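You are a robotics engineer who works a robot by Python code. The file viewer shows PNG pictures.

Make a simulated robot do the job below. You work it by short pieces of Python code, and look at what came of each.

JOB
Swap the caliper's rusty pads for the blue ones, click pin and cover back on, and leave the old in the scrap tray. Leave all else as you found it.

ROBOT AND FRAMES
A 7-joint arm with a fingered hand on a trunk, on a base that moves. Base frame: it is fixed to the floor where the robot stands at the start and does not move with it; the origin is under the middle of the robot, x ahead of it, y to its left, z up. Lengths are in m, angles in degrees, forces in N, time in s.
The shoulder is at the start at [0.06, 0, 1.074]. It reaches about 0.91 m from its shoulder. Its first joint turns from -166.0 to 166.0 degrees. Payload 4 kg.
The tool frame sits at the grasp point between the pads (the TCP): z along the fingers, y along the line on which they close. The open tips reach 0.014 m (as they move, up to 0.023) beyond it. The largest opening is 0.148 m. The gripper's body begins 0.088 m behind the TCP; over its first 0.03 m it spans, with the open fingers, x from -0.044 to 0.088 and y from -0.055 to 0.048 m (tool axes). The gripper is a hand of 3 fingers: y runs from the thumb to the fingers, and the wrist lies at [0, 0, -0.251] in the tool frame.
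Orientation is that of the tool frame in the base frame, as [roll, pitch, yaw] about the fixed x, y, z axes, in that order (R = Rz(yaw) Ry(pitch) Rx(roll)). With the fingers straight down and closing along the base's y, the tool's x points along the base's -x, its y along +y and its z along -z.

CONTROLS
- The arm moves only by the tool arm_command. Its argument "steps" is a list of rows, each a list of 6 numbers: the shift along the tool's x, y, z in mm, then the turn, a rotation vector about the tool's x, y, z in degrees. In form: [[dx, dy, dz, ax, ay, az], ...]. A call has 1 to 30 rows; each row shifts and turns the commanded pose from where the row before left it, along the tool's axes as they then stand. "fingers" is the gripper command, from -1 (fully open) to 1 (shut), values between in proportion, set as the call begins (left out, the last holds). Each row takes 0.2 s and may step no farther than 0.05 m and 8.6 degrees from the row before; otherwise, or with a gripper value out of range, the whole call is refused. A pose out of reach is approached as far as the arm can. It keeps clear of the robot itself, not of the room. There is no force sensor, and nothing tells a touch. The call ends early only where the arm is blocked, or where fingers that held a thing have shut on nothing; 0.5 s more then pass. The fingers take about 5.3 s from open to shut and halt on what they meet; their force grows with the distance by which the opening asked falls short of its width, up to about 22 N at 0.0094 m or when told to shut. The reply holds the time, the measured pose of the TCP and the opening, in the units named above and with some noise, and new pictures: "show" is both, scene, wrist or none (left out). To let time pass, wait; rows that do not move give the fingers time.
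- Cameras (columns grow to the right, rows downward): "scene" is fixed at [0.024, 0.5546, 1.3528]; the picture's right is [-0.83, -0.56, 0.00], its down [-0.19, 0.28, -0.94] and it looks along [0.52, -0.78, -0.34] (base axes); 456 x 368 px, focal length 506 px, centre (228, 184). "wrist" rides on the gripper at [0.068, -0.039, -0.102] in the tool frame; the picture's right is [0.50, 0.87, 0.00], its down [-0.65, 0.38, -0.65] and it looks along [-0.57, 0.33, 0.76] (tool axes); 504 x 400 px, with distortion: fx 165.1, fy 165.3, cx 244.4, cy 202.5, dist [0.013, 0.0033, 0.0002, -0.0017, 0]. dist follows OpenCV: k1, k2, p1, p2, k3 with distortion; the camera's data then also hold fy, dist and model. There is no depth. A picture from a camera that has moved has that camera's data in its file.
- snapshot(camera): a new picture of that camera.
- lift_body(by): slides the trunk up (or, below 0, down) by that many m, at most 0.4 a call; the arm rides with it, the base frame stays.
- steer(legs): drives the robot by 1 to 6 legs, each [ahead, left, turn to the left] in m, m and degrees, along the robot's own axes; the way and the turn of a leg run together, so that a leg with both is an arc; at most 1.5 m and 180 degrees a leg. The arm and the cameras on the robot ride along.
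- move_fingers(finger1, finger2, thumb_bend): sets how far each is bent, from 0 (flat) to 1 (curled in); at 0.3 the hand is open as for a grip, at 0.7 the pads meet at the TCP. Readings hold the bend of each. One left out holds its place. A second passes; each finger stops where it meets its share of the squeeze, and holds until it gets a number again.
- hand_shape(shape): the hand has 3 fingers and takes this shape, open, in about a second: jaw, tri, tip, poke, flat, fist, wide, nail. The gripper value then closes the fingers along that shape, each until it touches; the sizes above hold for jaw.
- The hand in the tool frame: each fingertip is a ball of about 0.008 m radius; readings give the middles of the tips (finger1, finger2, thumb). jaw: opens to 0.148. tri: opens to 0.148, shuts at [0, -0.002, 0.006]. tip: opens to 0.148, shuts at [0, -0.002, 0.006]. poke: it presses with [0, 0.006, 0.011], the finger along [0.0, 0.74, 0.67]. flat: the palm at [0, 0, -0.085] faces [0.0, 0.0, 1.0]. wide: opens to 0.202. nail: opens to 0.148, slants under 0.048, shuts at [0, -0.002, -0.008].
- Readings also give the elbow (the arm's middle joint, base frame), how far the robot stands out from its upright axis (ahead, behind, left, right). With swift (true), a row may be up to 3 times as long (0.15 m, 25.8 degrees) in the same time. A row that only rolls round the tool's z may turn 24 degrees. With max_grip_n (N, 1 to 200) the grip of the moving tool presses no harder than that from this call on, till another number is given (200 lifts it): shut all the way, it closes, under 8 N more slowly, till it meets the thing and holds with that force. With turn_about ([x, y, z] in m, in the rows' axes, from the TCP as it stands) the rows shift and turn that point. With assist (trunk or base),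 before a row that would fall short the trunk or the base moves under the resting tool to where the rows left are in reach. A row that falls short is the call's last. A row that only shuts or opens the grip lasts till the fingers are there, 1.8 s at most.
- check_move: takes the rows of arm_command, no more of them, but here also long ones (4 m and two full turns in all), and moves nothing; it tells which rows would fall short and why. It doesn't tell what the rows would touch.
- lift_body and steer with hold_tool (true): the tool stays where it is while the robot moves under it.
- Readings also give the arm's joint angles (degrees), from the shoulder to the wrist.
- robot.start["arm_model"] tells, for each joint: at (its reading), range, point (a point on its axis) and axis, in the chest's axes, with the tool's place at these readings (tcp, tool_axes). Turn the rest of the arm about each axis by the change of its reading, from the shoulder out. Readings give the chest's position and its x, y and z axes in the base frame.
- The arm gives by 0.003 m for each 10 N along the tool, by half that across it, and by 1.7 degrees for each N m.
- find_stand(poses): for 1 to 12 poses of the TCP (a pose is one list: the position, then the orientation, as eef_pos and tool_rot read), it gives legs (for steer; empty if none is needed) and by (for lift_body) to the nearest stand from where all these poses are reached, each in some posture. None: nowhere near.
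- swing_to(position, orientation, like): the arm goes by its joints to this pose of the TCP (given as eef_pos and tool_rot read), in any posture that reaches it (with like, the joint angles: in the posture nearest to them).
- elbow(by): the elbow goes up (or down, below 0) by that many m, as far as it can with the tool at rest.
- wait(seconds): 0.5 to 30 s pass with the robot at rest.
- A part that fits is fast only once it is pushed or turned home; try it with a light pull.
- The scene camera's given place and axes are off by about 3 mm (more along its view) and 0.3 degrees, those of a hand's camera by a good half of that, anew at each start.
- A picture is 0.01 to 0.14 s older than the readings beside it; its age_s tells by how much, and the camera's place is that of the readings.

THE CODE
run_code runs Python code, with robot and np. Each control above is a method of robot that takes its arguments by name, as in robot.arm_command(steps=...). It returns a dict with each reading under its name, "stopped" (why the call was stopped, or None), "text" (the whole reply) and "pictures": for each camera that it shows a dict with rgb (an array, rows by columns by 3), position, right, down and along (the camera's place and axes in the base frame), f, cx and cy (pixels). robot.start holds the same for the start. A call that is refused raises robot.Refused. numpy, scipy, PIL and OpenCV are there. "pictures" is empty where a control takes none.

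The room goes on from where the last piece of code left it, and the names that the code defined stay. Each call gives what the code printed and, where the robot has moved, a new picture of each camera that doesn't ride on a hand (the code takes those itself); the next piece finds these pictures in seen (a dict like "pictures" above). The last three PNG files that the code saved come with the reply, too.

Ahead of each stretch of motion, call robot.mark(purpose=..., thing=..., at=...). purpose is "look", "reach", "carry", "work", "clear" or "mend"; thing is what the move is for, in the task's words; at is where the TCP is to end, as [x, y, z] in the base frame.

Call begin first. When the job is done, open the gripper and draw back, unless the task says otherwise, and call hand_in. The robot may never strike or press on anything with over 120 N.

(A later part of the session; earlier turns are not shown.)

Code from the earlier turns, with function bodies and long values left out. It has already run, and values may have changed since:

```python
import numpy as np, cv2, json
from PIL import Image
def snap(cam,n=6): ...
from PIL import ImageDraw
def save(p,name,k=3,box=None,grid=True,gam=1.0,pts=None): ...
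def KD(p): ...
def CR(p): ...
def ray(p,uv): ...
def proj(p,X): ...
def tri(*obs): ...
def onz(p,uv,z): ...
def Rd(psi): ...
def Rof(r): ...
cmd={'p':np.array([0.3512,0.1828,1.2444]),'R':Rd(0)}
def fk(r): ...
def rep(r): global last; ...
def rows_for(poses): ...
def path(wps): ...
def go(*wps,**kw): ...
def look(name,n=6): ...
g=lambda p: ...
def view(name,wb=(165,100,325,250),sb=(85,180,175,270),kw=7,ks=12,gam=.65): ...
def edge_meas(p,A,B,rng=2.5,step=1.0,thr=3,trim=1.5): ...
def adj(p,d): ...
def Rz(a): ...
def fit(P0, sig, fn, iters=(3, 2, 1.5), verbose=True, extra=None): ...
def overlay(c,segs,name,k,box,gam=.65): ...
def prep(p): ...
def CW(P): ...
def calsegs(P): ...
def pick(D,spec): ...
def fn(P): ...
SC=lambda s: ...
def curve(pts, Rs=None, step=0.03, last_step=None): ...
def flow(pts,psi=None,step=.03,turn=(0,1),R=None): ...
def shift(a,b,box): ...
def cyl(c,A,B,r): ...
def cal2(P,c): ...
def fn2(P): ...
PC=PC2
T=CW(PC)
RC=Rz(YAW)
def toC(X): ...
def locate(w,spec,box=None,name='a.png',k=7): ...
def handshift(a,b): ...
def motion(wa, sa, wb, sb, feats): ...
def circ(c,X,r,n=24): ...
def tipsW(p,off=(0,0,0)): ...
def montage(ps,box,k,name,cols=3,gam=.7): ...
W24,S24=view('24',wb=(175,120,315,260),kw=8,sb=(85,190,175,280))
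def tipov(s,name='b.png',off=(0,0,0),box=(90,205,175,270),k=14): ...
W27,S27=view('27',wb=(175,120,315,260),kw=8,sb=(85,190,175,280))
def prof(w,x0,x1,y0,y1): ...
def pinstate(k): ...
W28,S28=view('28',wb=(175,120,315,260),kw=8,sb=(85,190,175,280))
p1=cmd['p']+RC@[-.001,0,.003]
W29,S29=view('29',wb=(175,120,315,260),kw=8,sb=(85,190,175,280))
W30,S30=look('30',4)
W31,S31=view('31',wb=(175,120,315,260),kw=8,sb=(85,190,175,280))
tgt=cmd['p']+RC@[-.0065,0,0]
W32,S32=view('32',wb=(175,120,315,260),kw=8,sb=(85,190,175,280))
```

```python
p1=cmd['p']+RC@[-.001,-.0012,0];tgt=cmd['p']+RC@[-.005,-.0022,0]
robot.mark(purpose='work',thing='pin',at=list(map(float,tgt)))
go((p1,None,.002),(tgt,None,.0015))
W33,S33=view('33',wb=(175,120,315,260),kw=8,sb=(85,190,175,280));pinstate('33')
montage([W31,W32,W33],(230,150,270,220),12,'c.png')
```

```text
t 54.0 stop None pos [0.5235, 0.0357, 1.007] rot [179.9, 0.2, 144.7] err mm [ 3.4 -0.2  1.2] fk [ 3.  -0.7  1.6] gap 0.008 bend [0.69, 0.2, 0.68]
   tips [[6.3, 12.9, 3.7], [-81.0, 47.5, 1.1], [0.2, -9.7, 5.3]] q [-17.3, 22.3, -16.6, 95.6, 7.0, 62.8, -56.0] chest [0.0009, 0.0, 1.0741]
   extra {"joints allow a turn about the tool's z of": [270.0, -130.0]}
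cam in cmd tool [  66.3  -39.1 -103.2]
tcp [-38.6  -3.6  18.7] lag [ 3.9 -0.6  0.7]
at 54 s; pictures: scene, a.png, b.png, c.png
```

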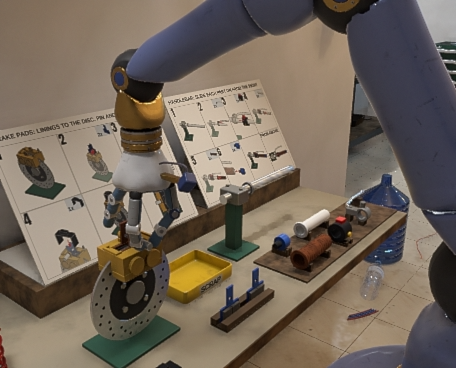

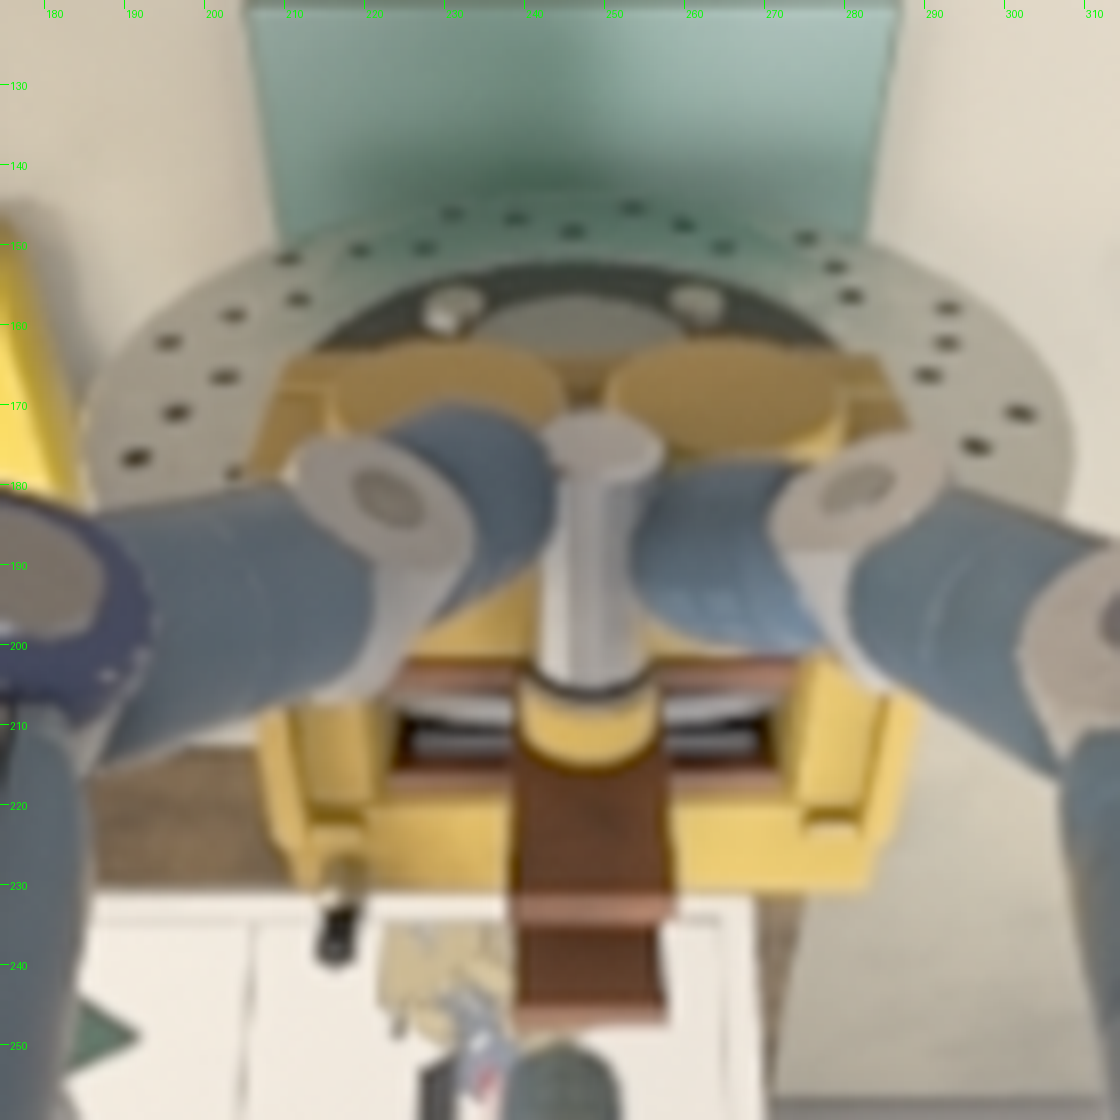

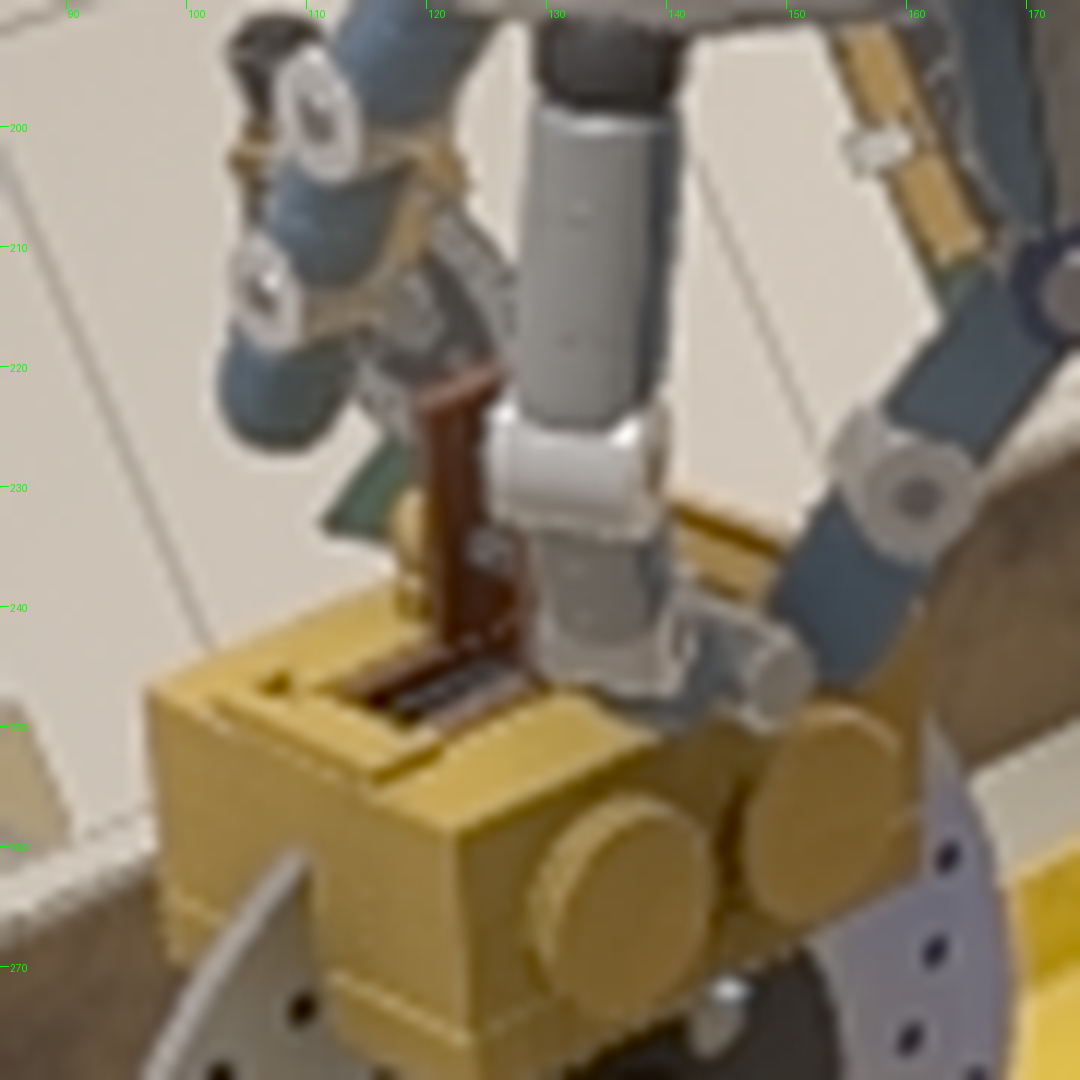

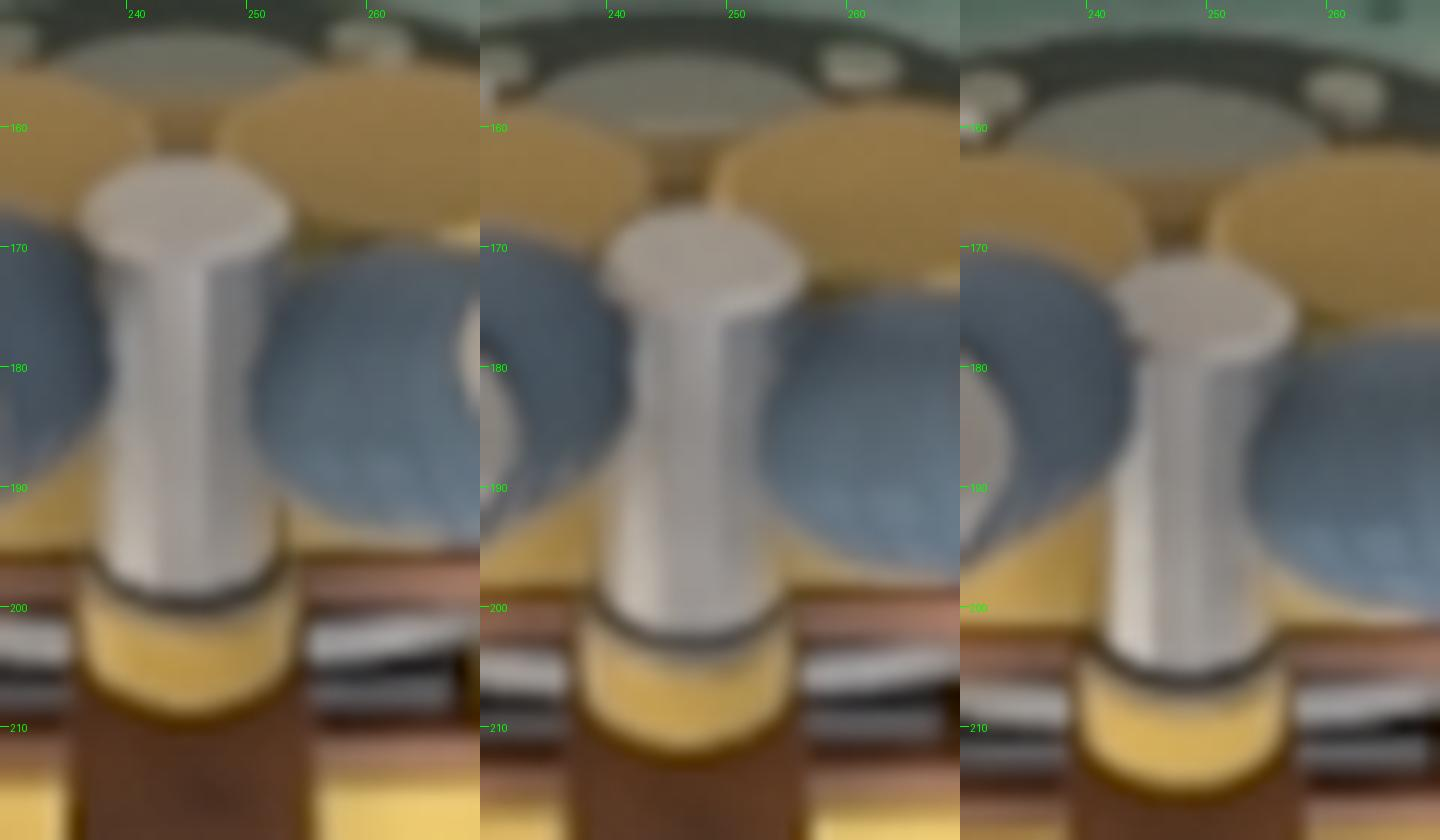

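```python
tgt=T(-25,0,19.5)
wp=[(cmd['p'],None,.01)]*2+flow([T(-40,-2,46),T(-25,0,46),tgt],psi=120,step=.009,turn=(.25,.72))
print(robot.check_move(steps=rows_for(path(wp)))['text'],len(path(wp)))
robot.mark(purpose='mend',thing='pin',at=list(map(float,tgt)))
go(*wp,fingers=-0.55)
W34,S34=view('34',wb=(150,100,330,260),kw=7,sb=(85,190,175,280))
```

```text
every row is in reach
fingertips at the last pose, as now bent (base frame): [[0.524, 0.031, 1.004], [0.498, 0.121, 1.007], [0.548, 0.035, 1.003]] 21
t 59.9 stop None pos [0.5365, 0.0378, 1.0079] rot [180.0, 0.1, -95.1] err mm [-1.2  0.5  0.6] fk [-1.2 -0.8  2.6] gap 0.1167 bend [0.39, 0.39, 0.38]
   tips [[54.9, 33.6, 5.7], [-57.4, 33.1, 5.7], [-0.3, -65.7, 5.7]] q [-2.8, 24.3, 2.0, 91.5, -0.9, 64.3, -169.8] chest [-0.0005, 0.0007, 1.0765]
   extra {"joints allow a turn about the tool's z of": [360.0, -10.0]}
cam in cmd tool [  67.9  -37.5 -102.4]
at 60 s; pictures: scene, a.png, b.png
```

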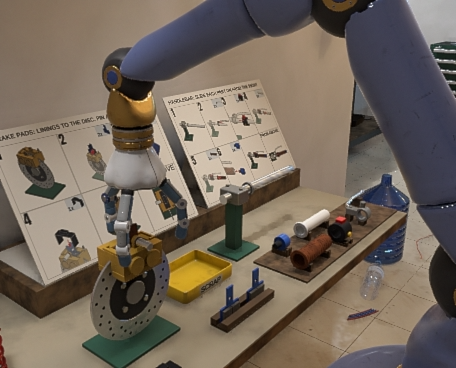

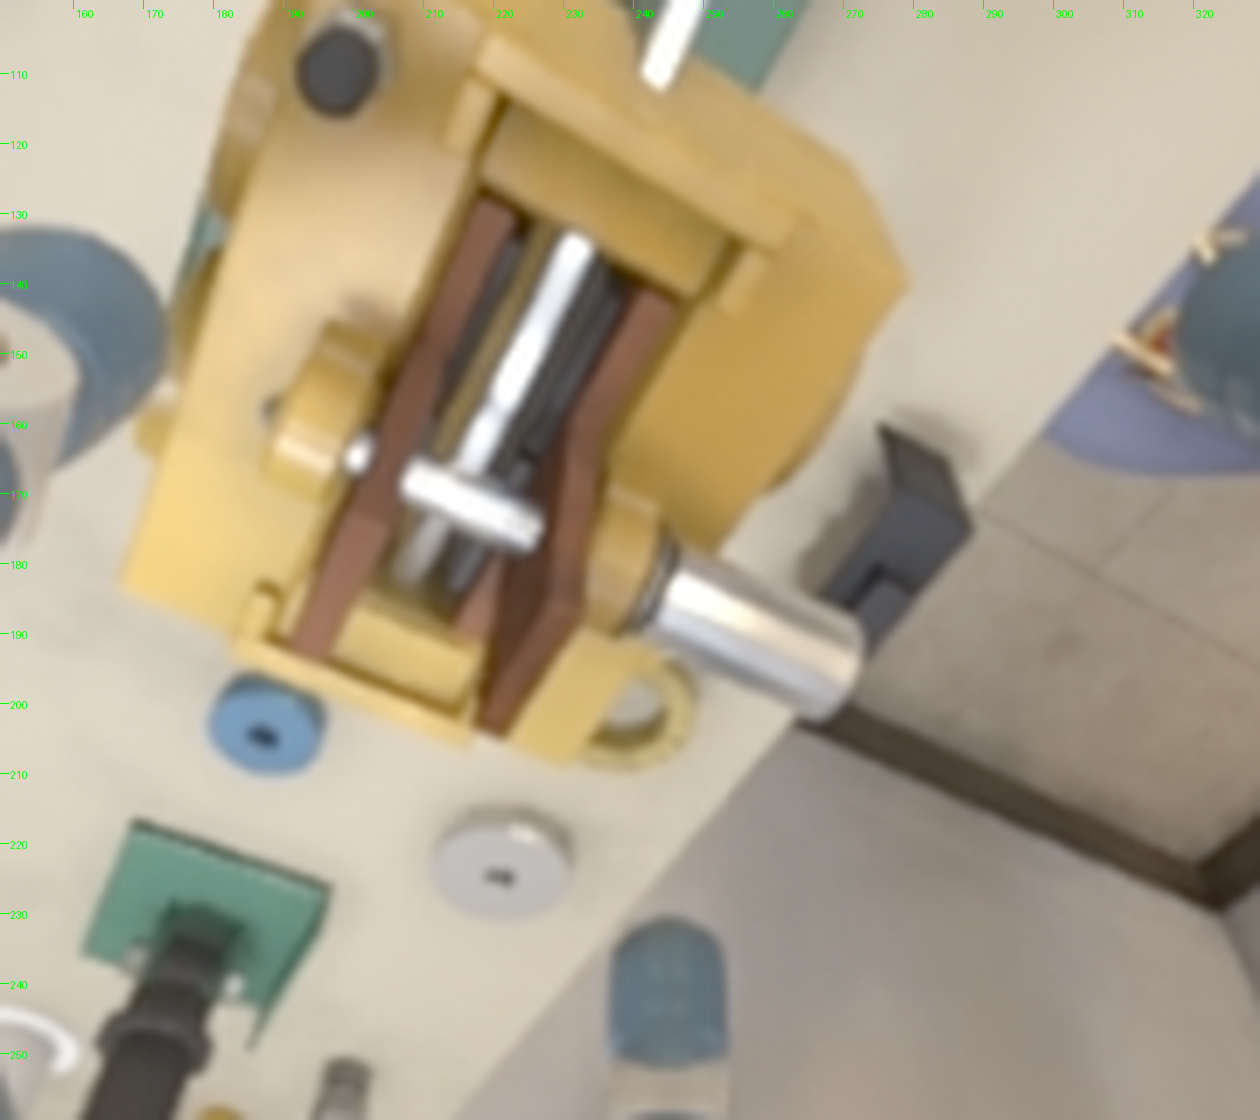

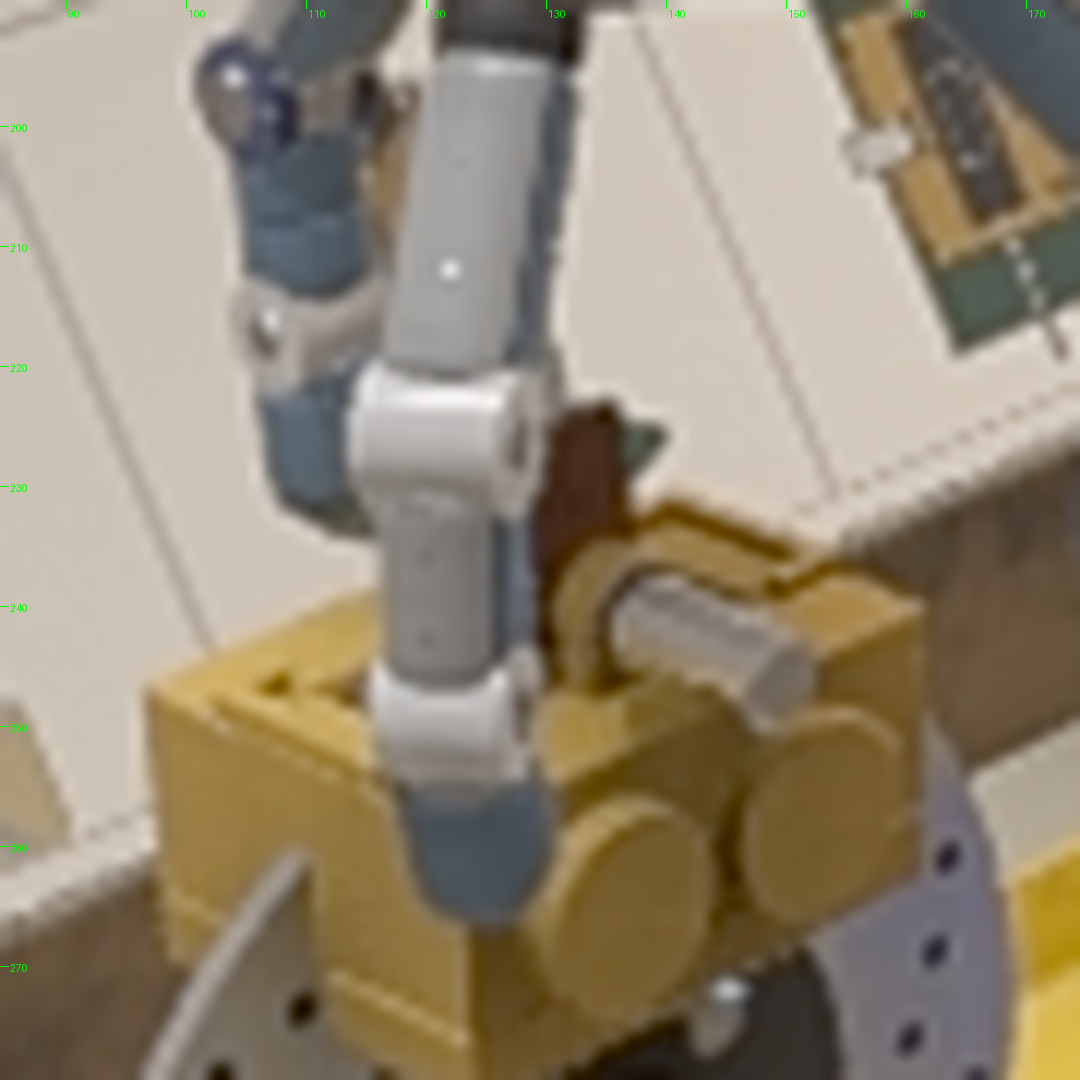

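```python
W34,S34=look('34',16)
SP34='bN:.6:1 bF:0:.4 bL:.75:1 bR:0:.25 bNR wN:.65:1 wF:.65:1 wR p1 p2'
c34=locate(W34,SP34,(150,70,300,230),'b.png')
save(W34,'a.png',18,(178,135,258,205),gam=.9)
for n,uv,z in[('tip',(187,158),12.4),('fboss out top',(188.5,163),20),('fboss in top',(195.3,165.8),20),('nboss in top',(234,183),20),('nboss out top',(239.5,184.5),20),('head in top',(243.5,185.5),18.4),('head end top',(270,198),18.4),
 ('shaft',(208,165.3),12.4),('shaft',(206.5,170.3),12.4),('padF',(218,127.5),-1),('padF',(223,130),-1),('padN',(241,140),-1),('padN',(246,143),-1),('disc',(229.3,133),-8),('disc',(234.3,135),-8),('tabF',(191.3,192),36),('tabF',(195.7,193.7),36),('tabF',(199.5,172.3),36),('tabF',(204.5,174.5),36),('tabN',(228.3,184.3),36),('tabN',(233,186.5),36),('tabN',(217.7,203),36),('tabN',(222,204.5),36)]:
    print(n,toC(onz(c34,uv,T(0,0,z)[2])).round(1))
```

```text
c0=0.91(0.27) c1=1.21(0.24) c2=-0.29(0.23) c3=0.08(0.10) c4=-0.18(0.11) c5=0.23(0.09)
rms px [0.29]
tcp in caliper [-25.65   1.39  19.13] cmd [-25.   -0.   19.5] rot err [ 0.05 -0.17  0.24]
tip [22.  -0.2 12.4]
fboss out top [19.5 -1.8 20. ]
fboss in top [14.8 -2.1 20. ]
nboss in top [-14.5  -3.   20. ]
nboss out top [-18.6  -3.9  20. ]
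head in top [-22.2  -3.7  18.4]
head end top [-46.7  -3.9  18.4]
shaft [ 7.1 -2.4 12.4]
shaft [ 6.5  2.1 12.4]
padF [ 11.3 -25.6  -1. ]
padF [  7.6 -25.9  -1. ]
padN [ -6.9 -26.2  -1. ]
padN [-11.2 -26.1  -1. ]
disc [  2.2 -24.   -8. ]
disc [ -1.8 -24.6  -8. ]
tabF [10.5  7.2 36. ]
tabF [ 7.6  7.1 36. ]
tabF [11.  -9.4 36. ]
tabF [ 8.  -9.5 36. ]
tabN [ -7.5 -10.4  36. ]
tabN [-10.8 -10.4  36. ]
tabN [-8.1  7.2 36. ]
tabN [-11.3   7.   36. ]
at 60 s; pictures: b.png, a.png
```

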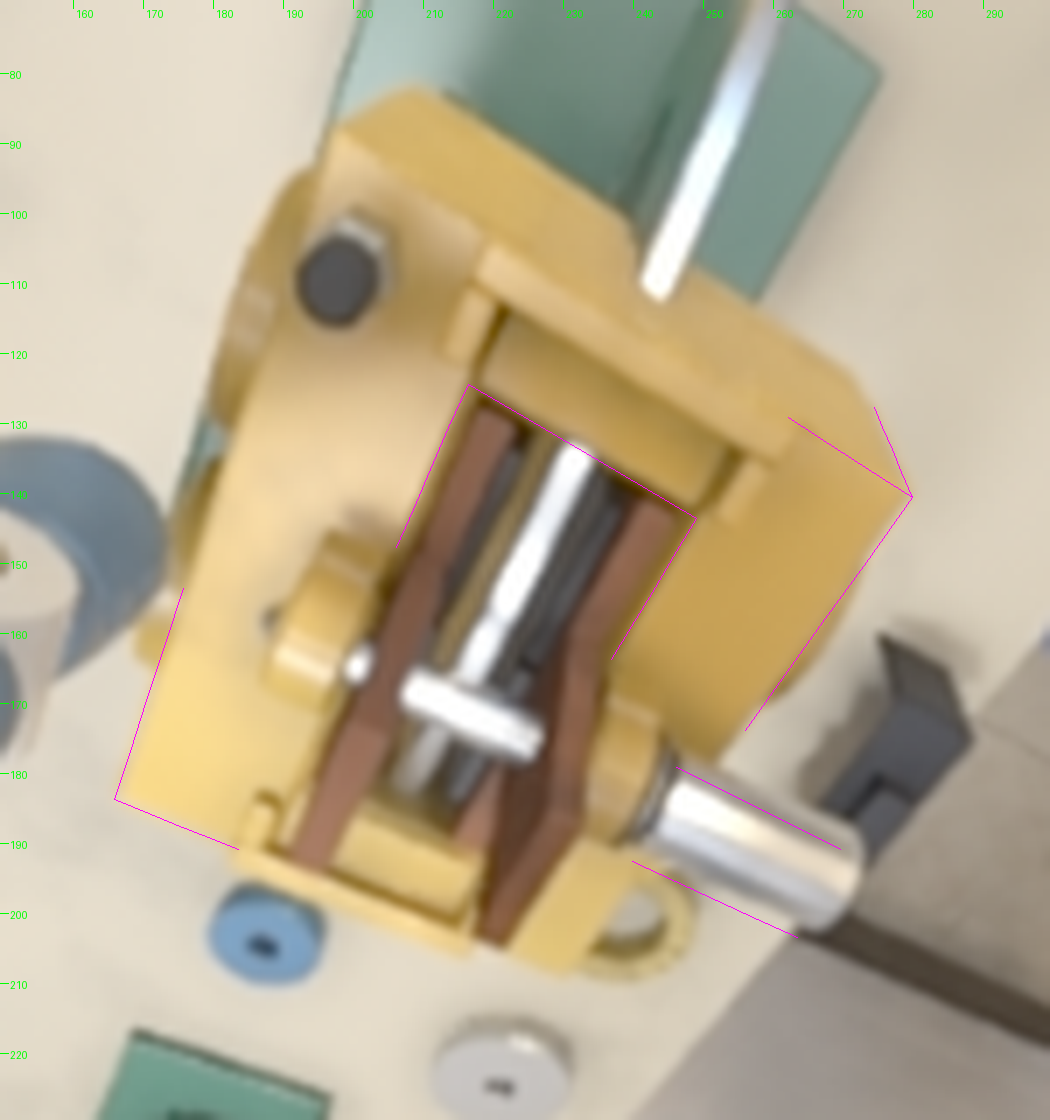

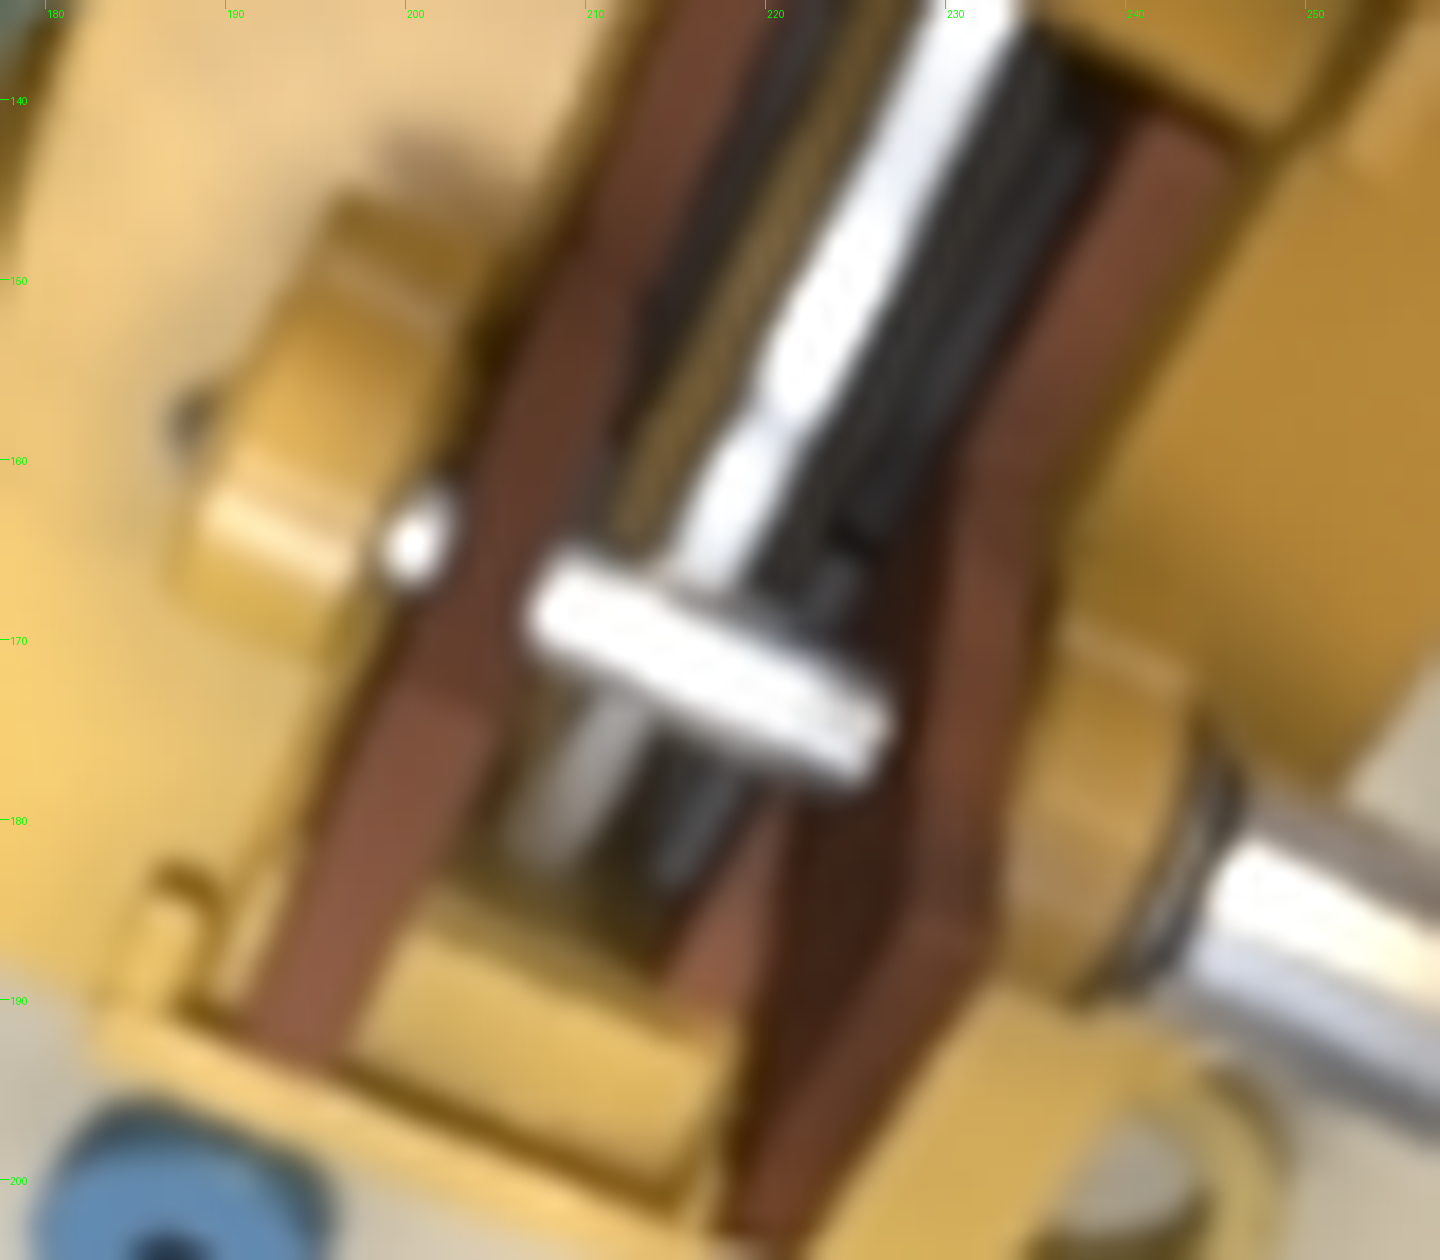

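```python
tgt=T(-23.5,-1.0,17.8)
robot.mark(purpose='reach',thing='pin',at=list(map(float,tgt)))
rep(robot.move_fingers(finger1=0.625,finger2=0.625))
go((tgt,None,.003))
W35,S35=look('35',4)
rep(robot.move_fingers(finger1=0.75,finger2=0.75))
W36,S36=view('36',wb=(160,120,310,240),kw=8,sb=(85,190,175,280))
FT=[((205,98,265,140),T(0,-35,0))]
motion(W35,S35,W36,S36,FT)
montage([W34,W35,W36],(178,145,208,175),14,'c.png',gam=.9)
```

```text
t 61.1 stop None pos [0.5365, 0.0377, 1.0076] rot [180.0, 0.0, -95.1] err mm [-1.2  0.4  0.3] fk [-1.1 -0.6  2.6] gap 0.0659 bend [0.61, 0.61, 0.41]
   tips [[22.3, 11.7, 5.7], [-20.6, 12.0, 6.3], [-0.3, -65.7, 5.7]] q [-2.9, 24.3, 2.0, 91.5, -1.0, 64.3, -169.6] chest [-0.0004, 0.0005, 1.0765]
t 61.6 stop None pos [0.5376, 0.0347, 1.0062] rot [179.9, 0.1, -95.1] err mm [-1.6 -1.5  0.6] fk [-1.  -1.1  2.8] gap 0.0646 bend [0.62, 0.62, 0.41]
   tips [[20.3, 12.0, 6.6], [-20.2, 11.3, 5.8], [-0.3, -65.7, 5.7]] q [-2.7, 24.6, 2.0, 91.3, -1.0, 64.2, -169.9] chest [-0.0003, 0.0004, 1.0765]
   extra {"joints allow a turn about the tool's z of": [360.0, -10.0]}
t 62.6 stop None pos [0.5375, 0.035, 1.0066] rot [179.8, -0.2, -95.2] err mm [-1.7 -1.2  1. ] fk [-2.6 -1.1  3.4] gap 0.0564 bend [0.68, 0.67, 0.41]
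   tips [[10.8, 5.1, 5.2], [-12.7, 6.6, 4.8], [-0.3, -65.7, 5.7]] q [-2.7, 24.5, 2.0, 91.4, -1.0, 64.3, -169.8] chest [-0.001, 0.0005, 1.0765]
cam in cmd tool [  68.5  -37.4 -103. ]
scene shift (array([0.3429, 0.067 ]), 0.988) commanded [0. 0.]
(array([-1.4081, -0.8312], dtype=float32), 0.993)
moved [-1.08  0.    0.1 ] cmd [0. 0. 0.]
at 63 s; pictures: scene, a.png, b.png, c.png
```

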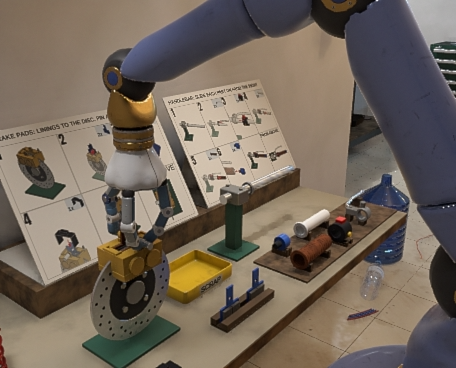

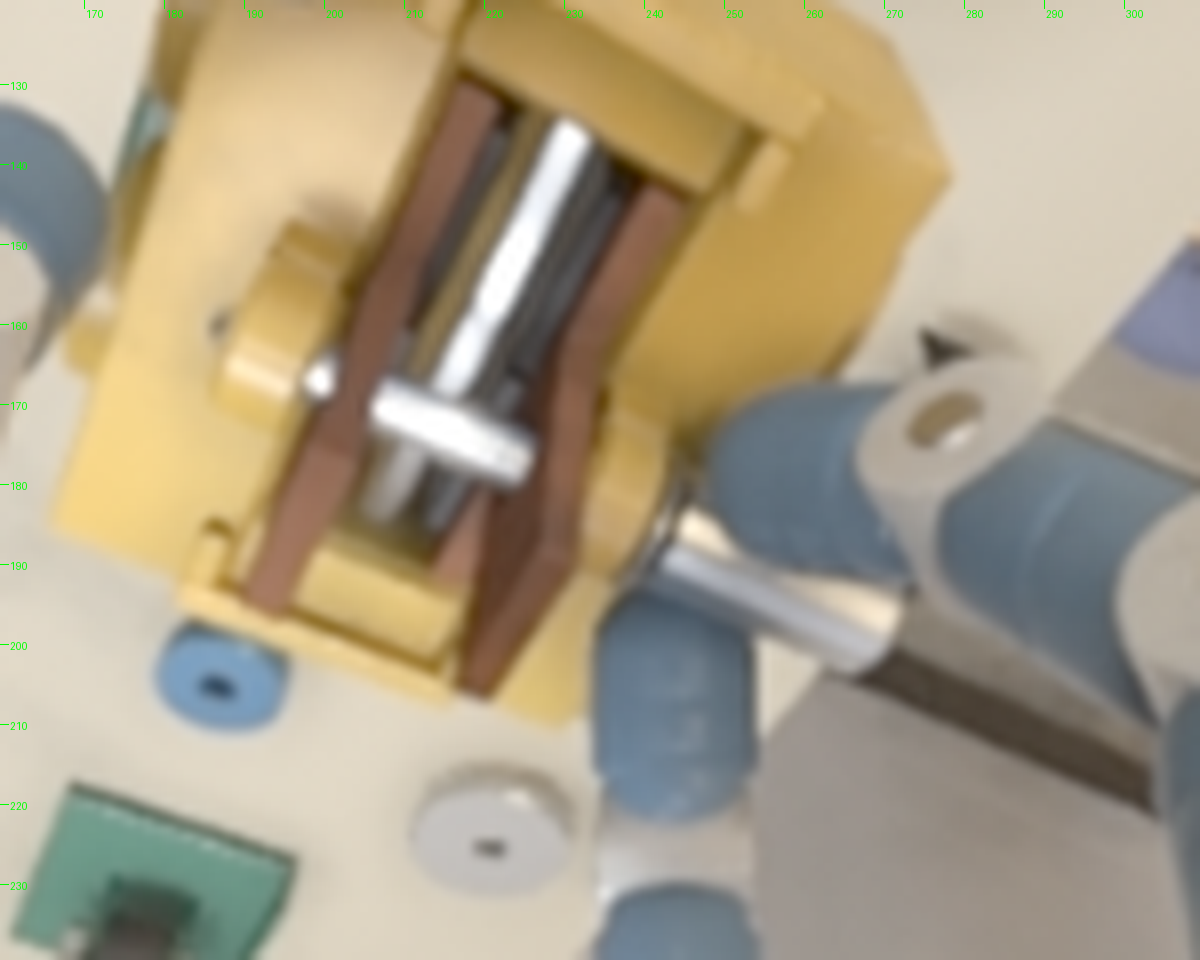

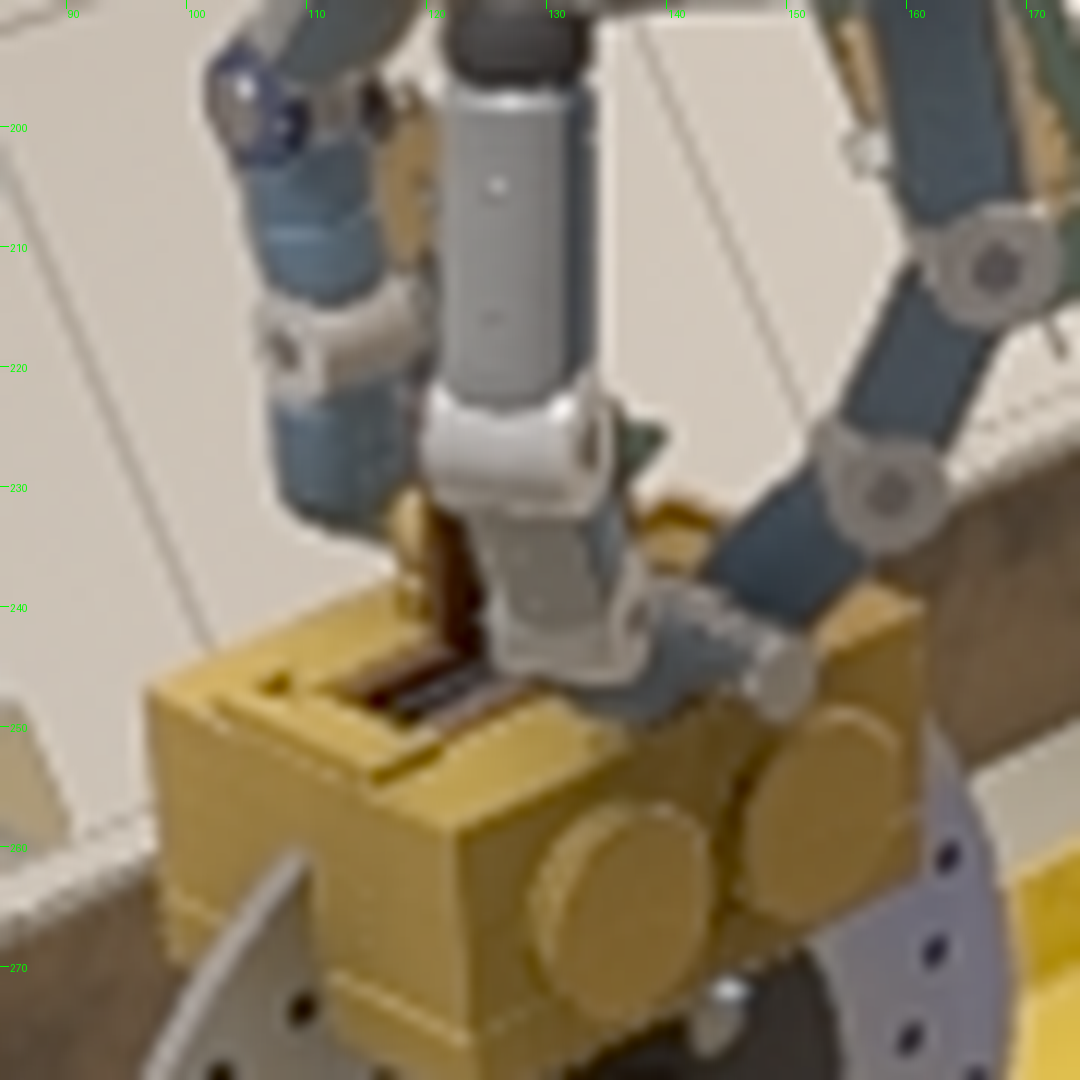

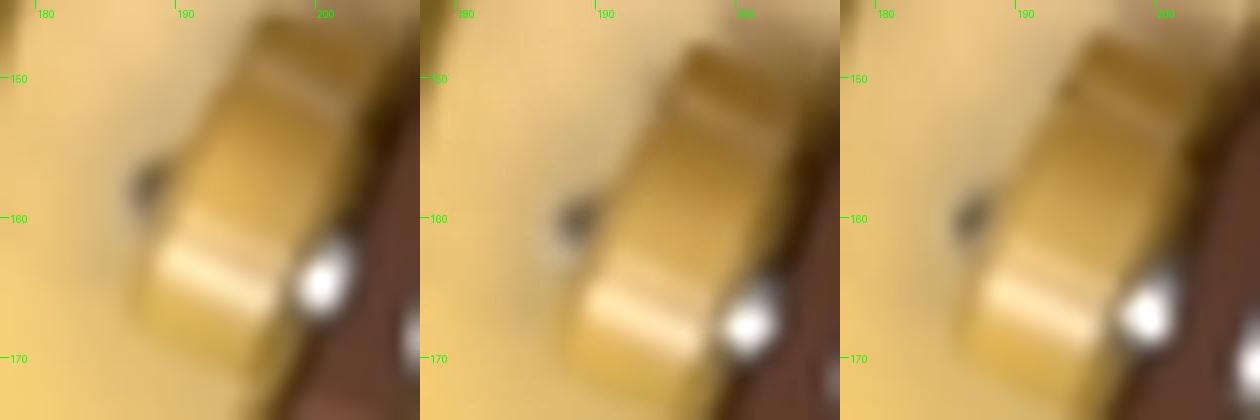

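```python
tgt=cmd['p']+RC@[-.013,0,0]
robot.mark(purpose='work',thing='pin',at=list(map(float,tgt)))
go((tgt,None,.0026))
W37,S37=view('37',wb=(160,120,310,240),kw=8,sb=(85,190,175,280))
motion(W36,S36,W37,S37,FT)
montage([W36,W37],(168,135,208,175),14,'c.png',gam=.9,cols=2)
```

```text
t 64.0 stop None pos [0.5269, 0.0362, 1.0065] rot [-179.9, 0.0, -95.3] err mm [ 0.7 -1.2  0.9] fk [ 0.1 -0.6  3.8] gap 0.051 bend [0.71, 0.7, 0.41]
   tips [[10.5, -0.9, 3.7], [-10.6, 0.8, 2.7], [0.7, -66.1, 6.6]] q [-2.8, 22.4, 2.2, 94.5, -1.0, 62.9, -169.5] chest [-0.0001, 0.0004, 1.0765]
   extra {"joints allow a turn about the tool's z of": [360.0, -10.0]}
cam in cmd tool [  67.5  -39.4 -104. ]
scene shift (array([5.0875, 0.9545]), 0.991) commanded [5.9  1.68]
(array([-12.4542,  -7.3983], dtype=float32), 0.903)
moved [-9.93 -0.28  0.48] cmd [-13.   0.   0.]
at 64 s; pictures: scene, a.png, b.png, c.png
```

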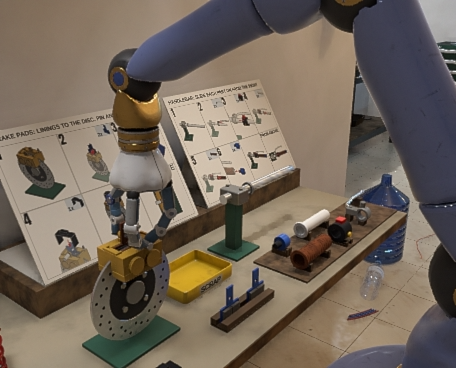

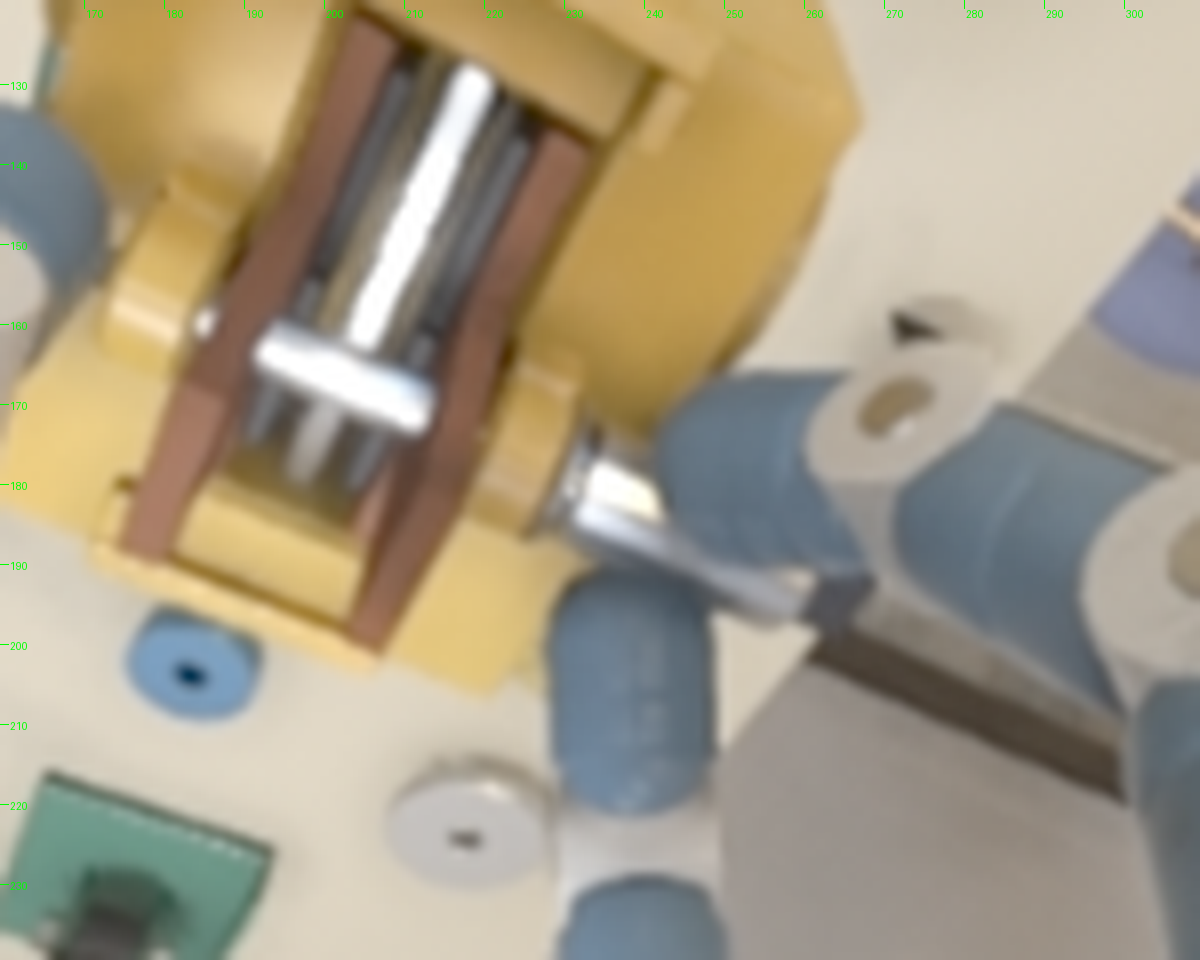

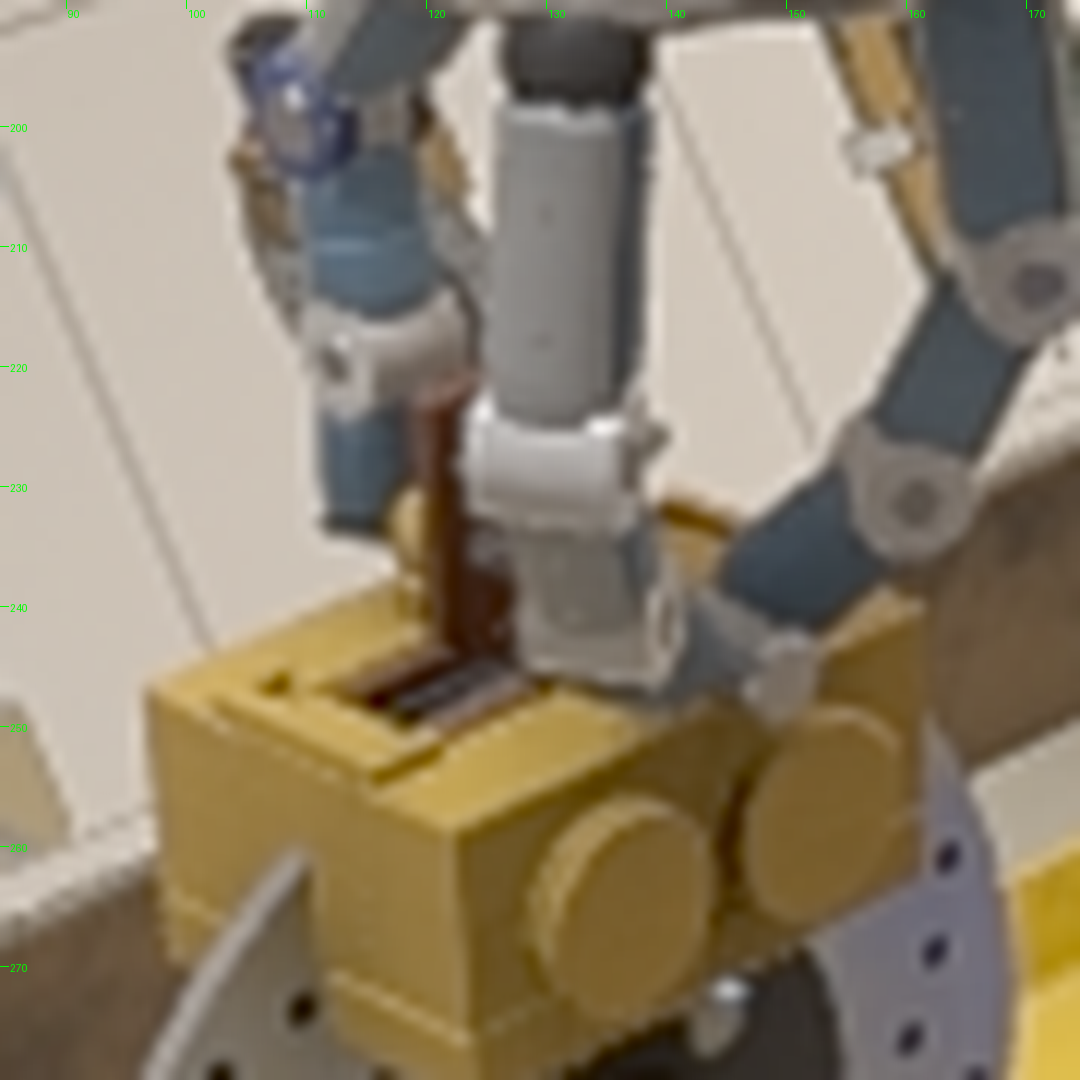

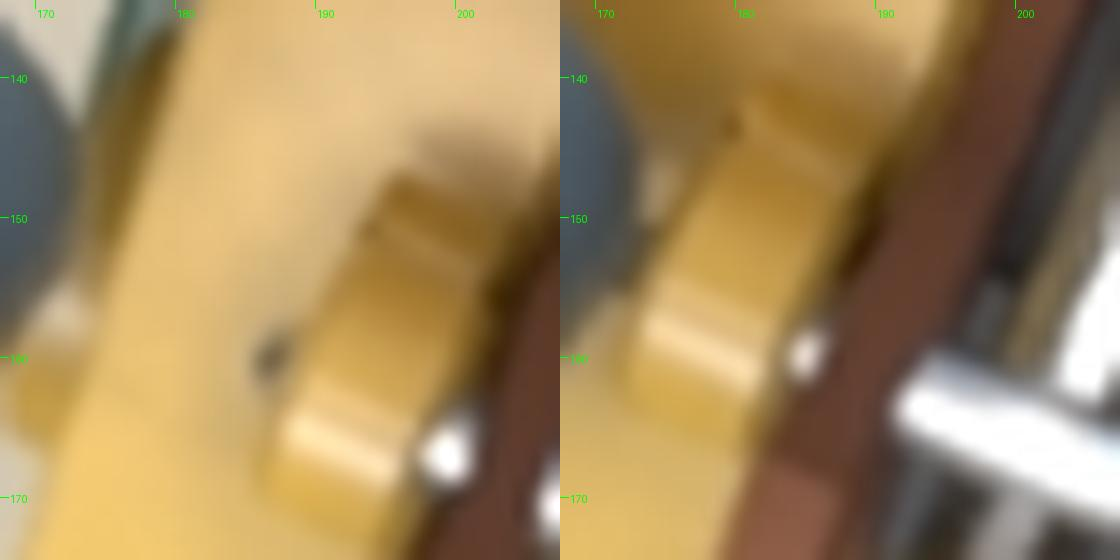

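```python
SP34='bN:.6:1 bR:0:.25 bNR wN:.65:1 wF:.65:1 wR gF:.8:1 gR:0:.3 gN:.8:1'
def rect(c,z,name=None,u=(-55,32),v=(-14,14),k=14,gam=.8):
    us=np.arange(u[0],u[1],1/k);vs=np.arange(v[1],v[0],-1/k);U,V=np.meshgrid(us,vs)
    X=T(0,0,0)+np.stack([U,V,np.full_like(U,z)],-1).reshape(-1,3)@RC.T*1e-3
    q=proj(c,X).reshape(*U.shape,2).astype(np.float32)
    a=cv2.remap(c['rgb'].astype(np.float32),q[...,0],q[...,1],cv2.INTER_CUBIC)
    im=Image.fromarray((255*(np.clip(a,0,255)/255)**gam).astype(np.uint8));d=ImageDraw.Draw(im)
    for x in range(int(np.ceil(u[0]/5))*5,int(u[1]),5): d.line([(x-u[0])*k,0,(x-u[0])*k,10],fill=(0,255,0));d.text(((x-u[0])*k+2,10),str(x),fill=(0,255,0))
    for y in range(int(np.ceil(v[0]/5))*5,int(v[1]),5): d.line([0,(v[1]-y)*k,10,(v[1]-y)*k],fill=(0,255,0));d.text((12,(v[1]-y)*k-4),str(y),fill=(0,255,0))
    if name: im.save(name)
    return im
def vstack(ims,name):
    M=Image.new('RGB',(ims[0].width,sum(i.height for i in ims)));y=0
    for i in ims:M.paste(i,(0,y));y+=i.height
    M.save(name)
cs=[locate(w,SP34) for w in (W34,W36,W37)]
vstack([rect(fn2(PC)[1][0],12.4)]+[rect(c,12.4) for c in cs],'a.png')
```

```text
c0=1.90(0.19) c1=1.72(0.19) c2=0.50(0.29) c3=-0.13(0.06) c4=0.37(0.05) c5=-0.09(0.11)
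rms px [0.13]
tcp in caliper [-25.28   1.74  19.97] cmd [-25.   -0.   19.5] rot err [-0.16  0.38 -0.08]
c0=0.07(0.20) c1=1.11(0.23) c2=-0.89(0.30) c3=0.10(0.06) c4=0.40(0.05) c5=-0.23(0.11)
rms px [0.23]
tcp in caliper [-25.42  -0.31  17.64] cmd [-23.5  -1.   17.8] rot err [-0.02  0.36 -0.3 ]
c0=0.71(0.18) c1=1.48(0.19) c2=0.09(0.28) c3=-0.14(0.05) c4=0.31(0.04) c5=-0.05(0.11)
rms px [0.13]
tcp in caliper [-35.44   0.7   19.17] cmd [-36.5  -1.   17.8] rot err [-0.26  0.11 -0.23]
at 64 s; pictures: a.png
```

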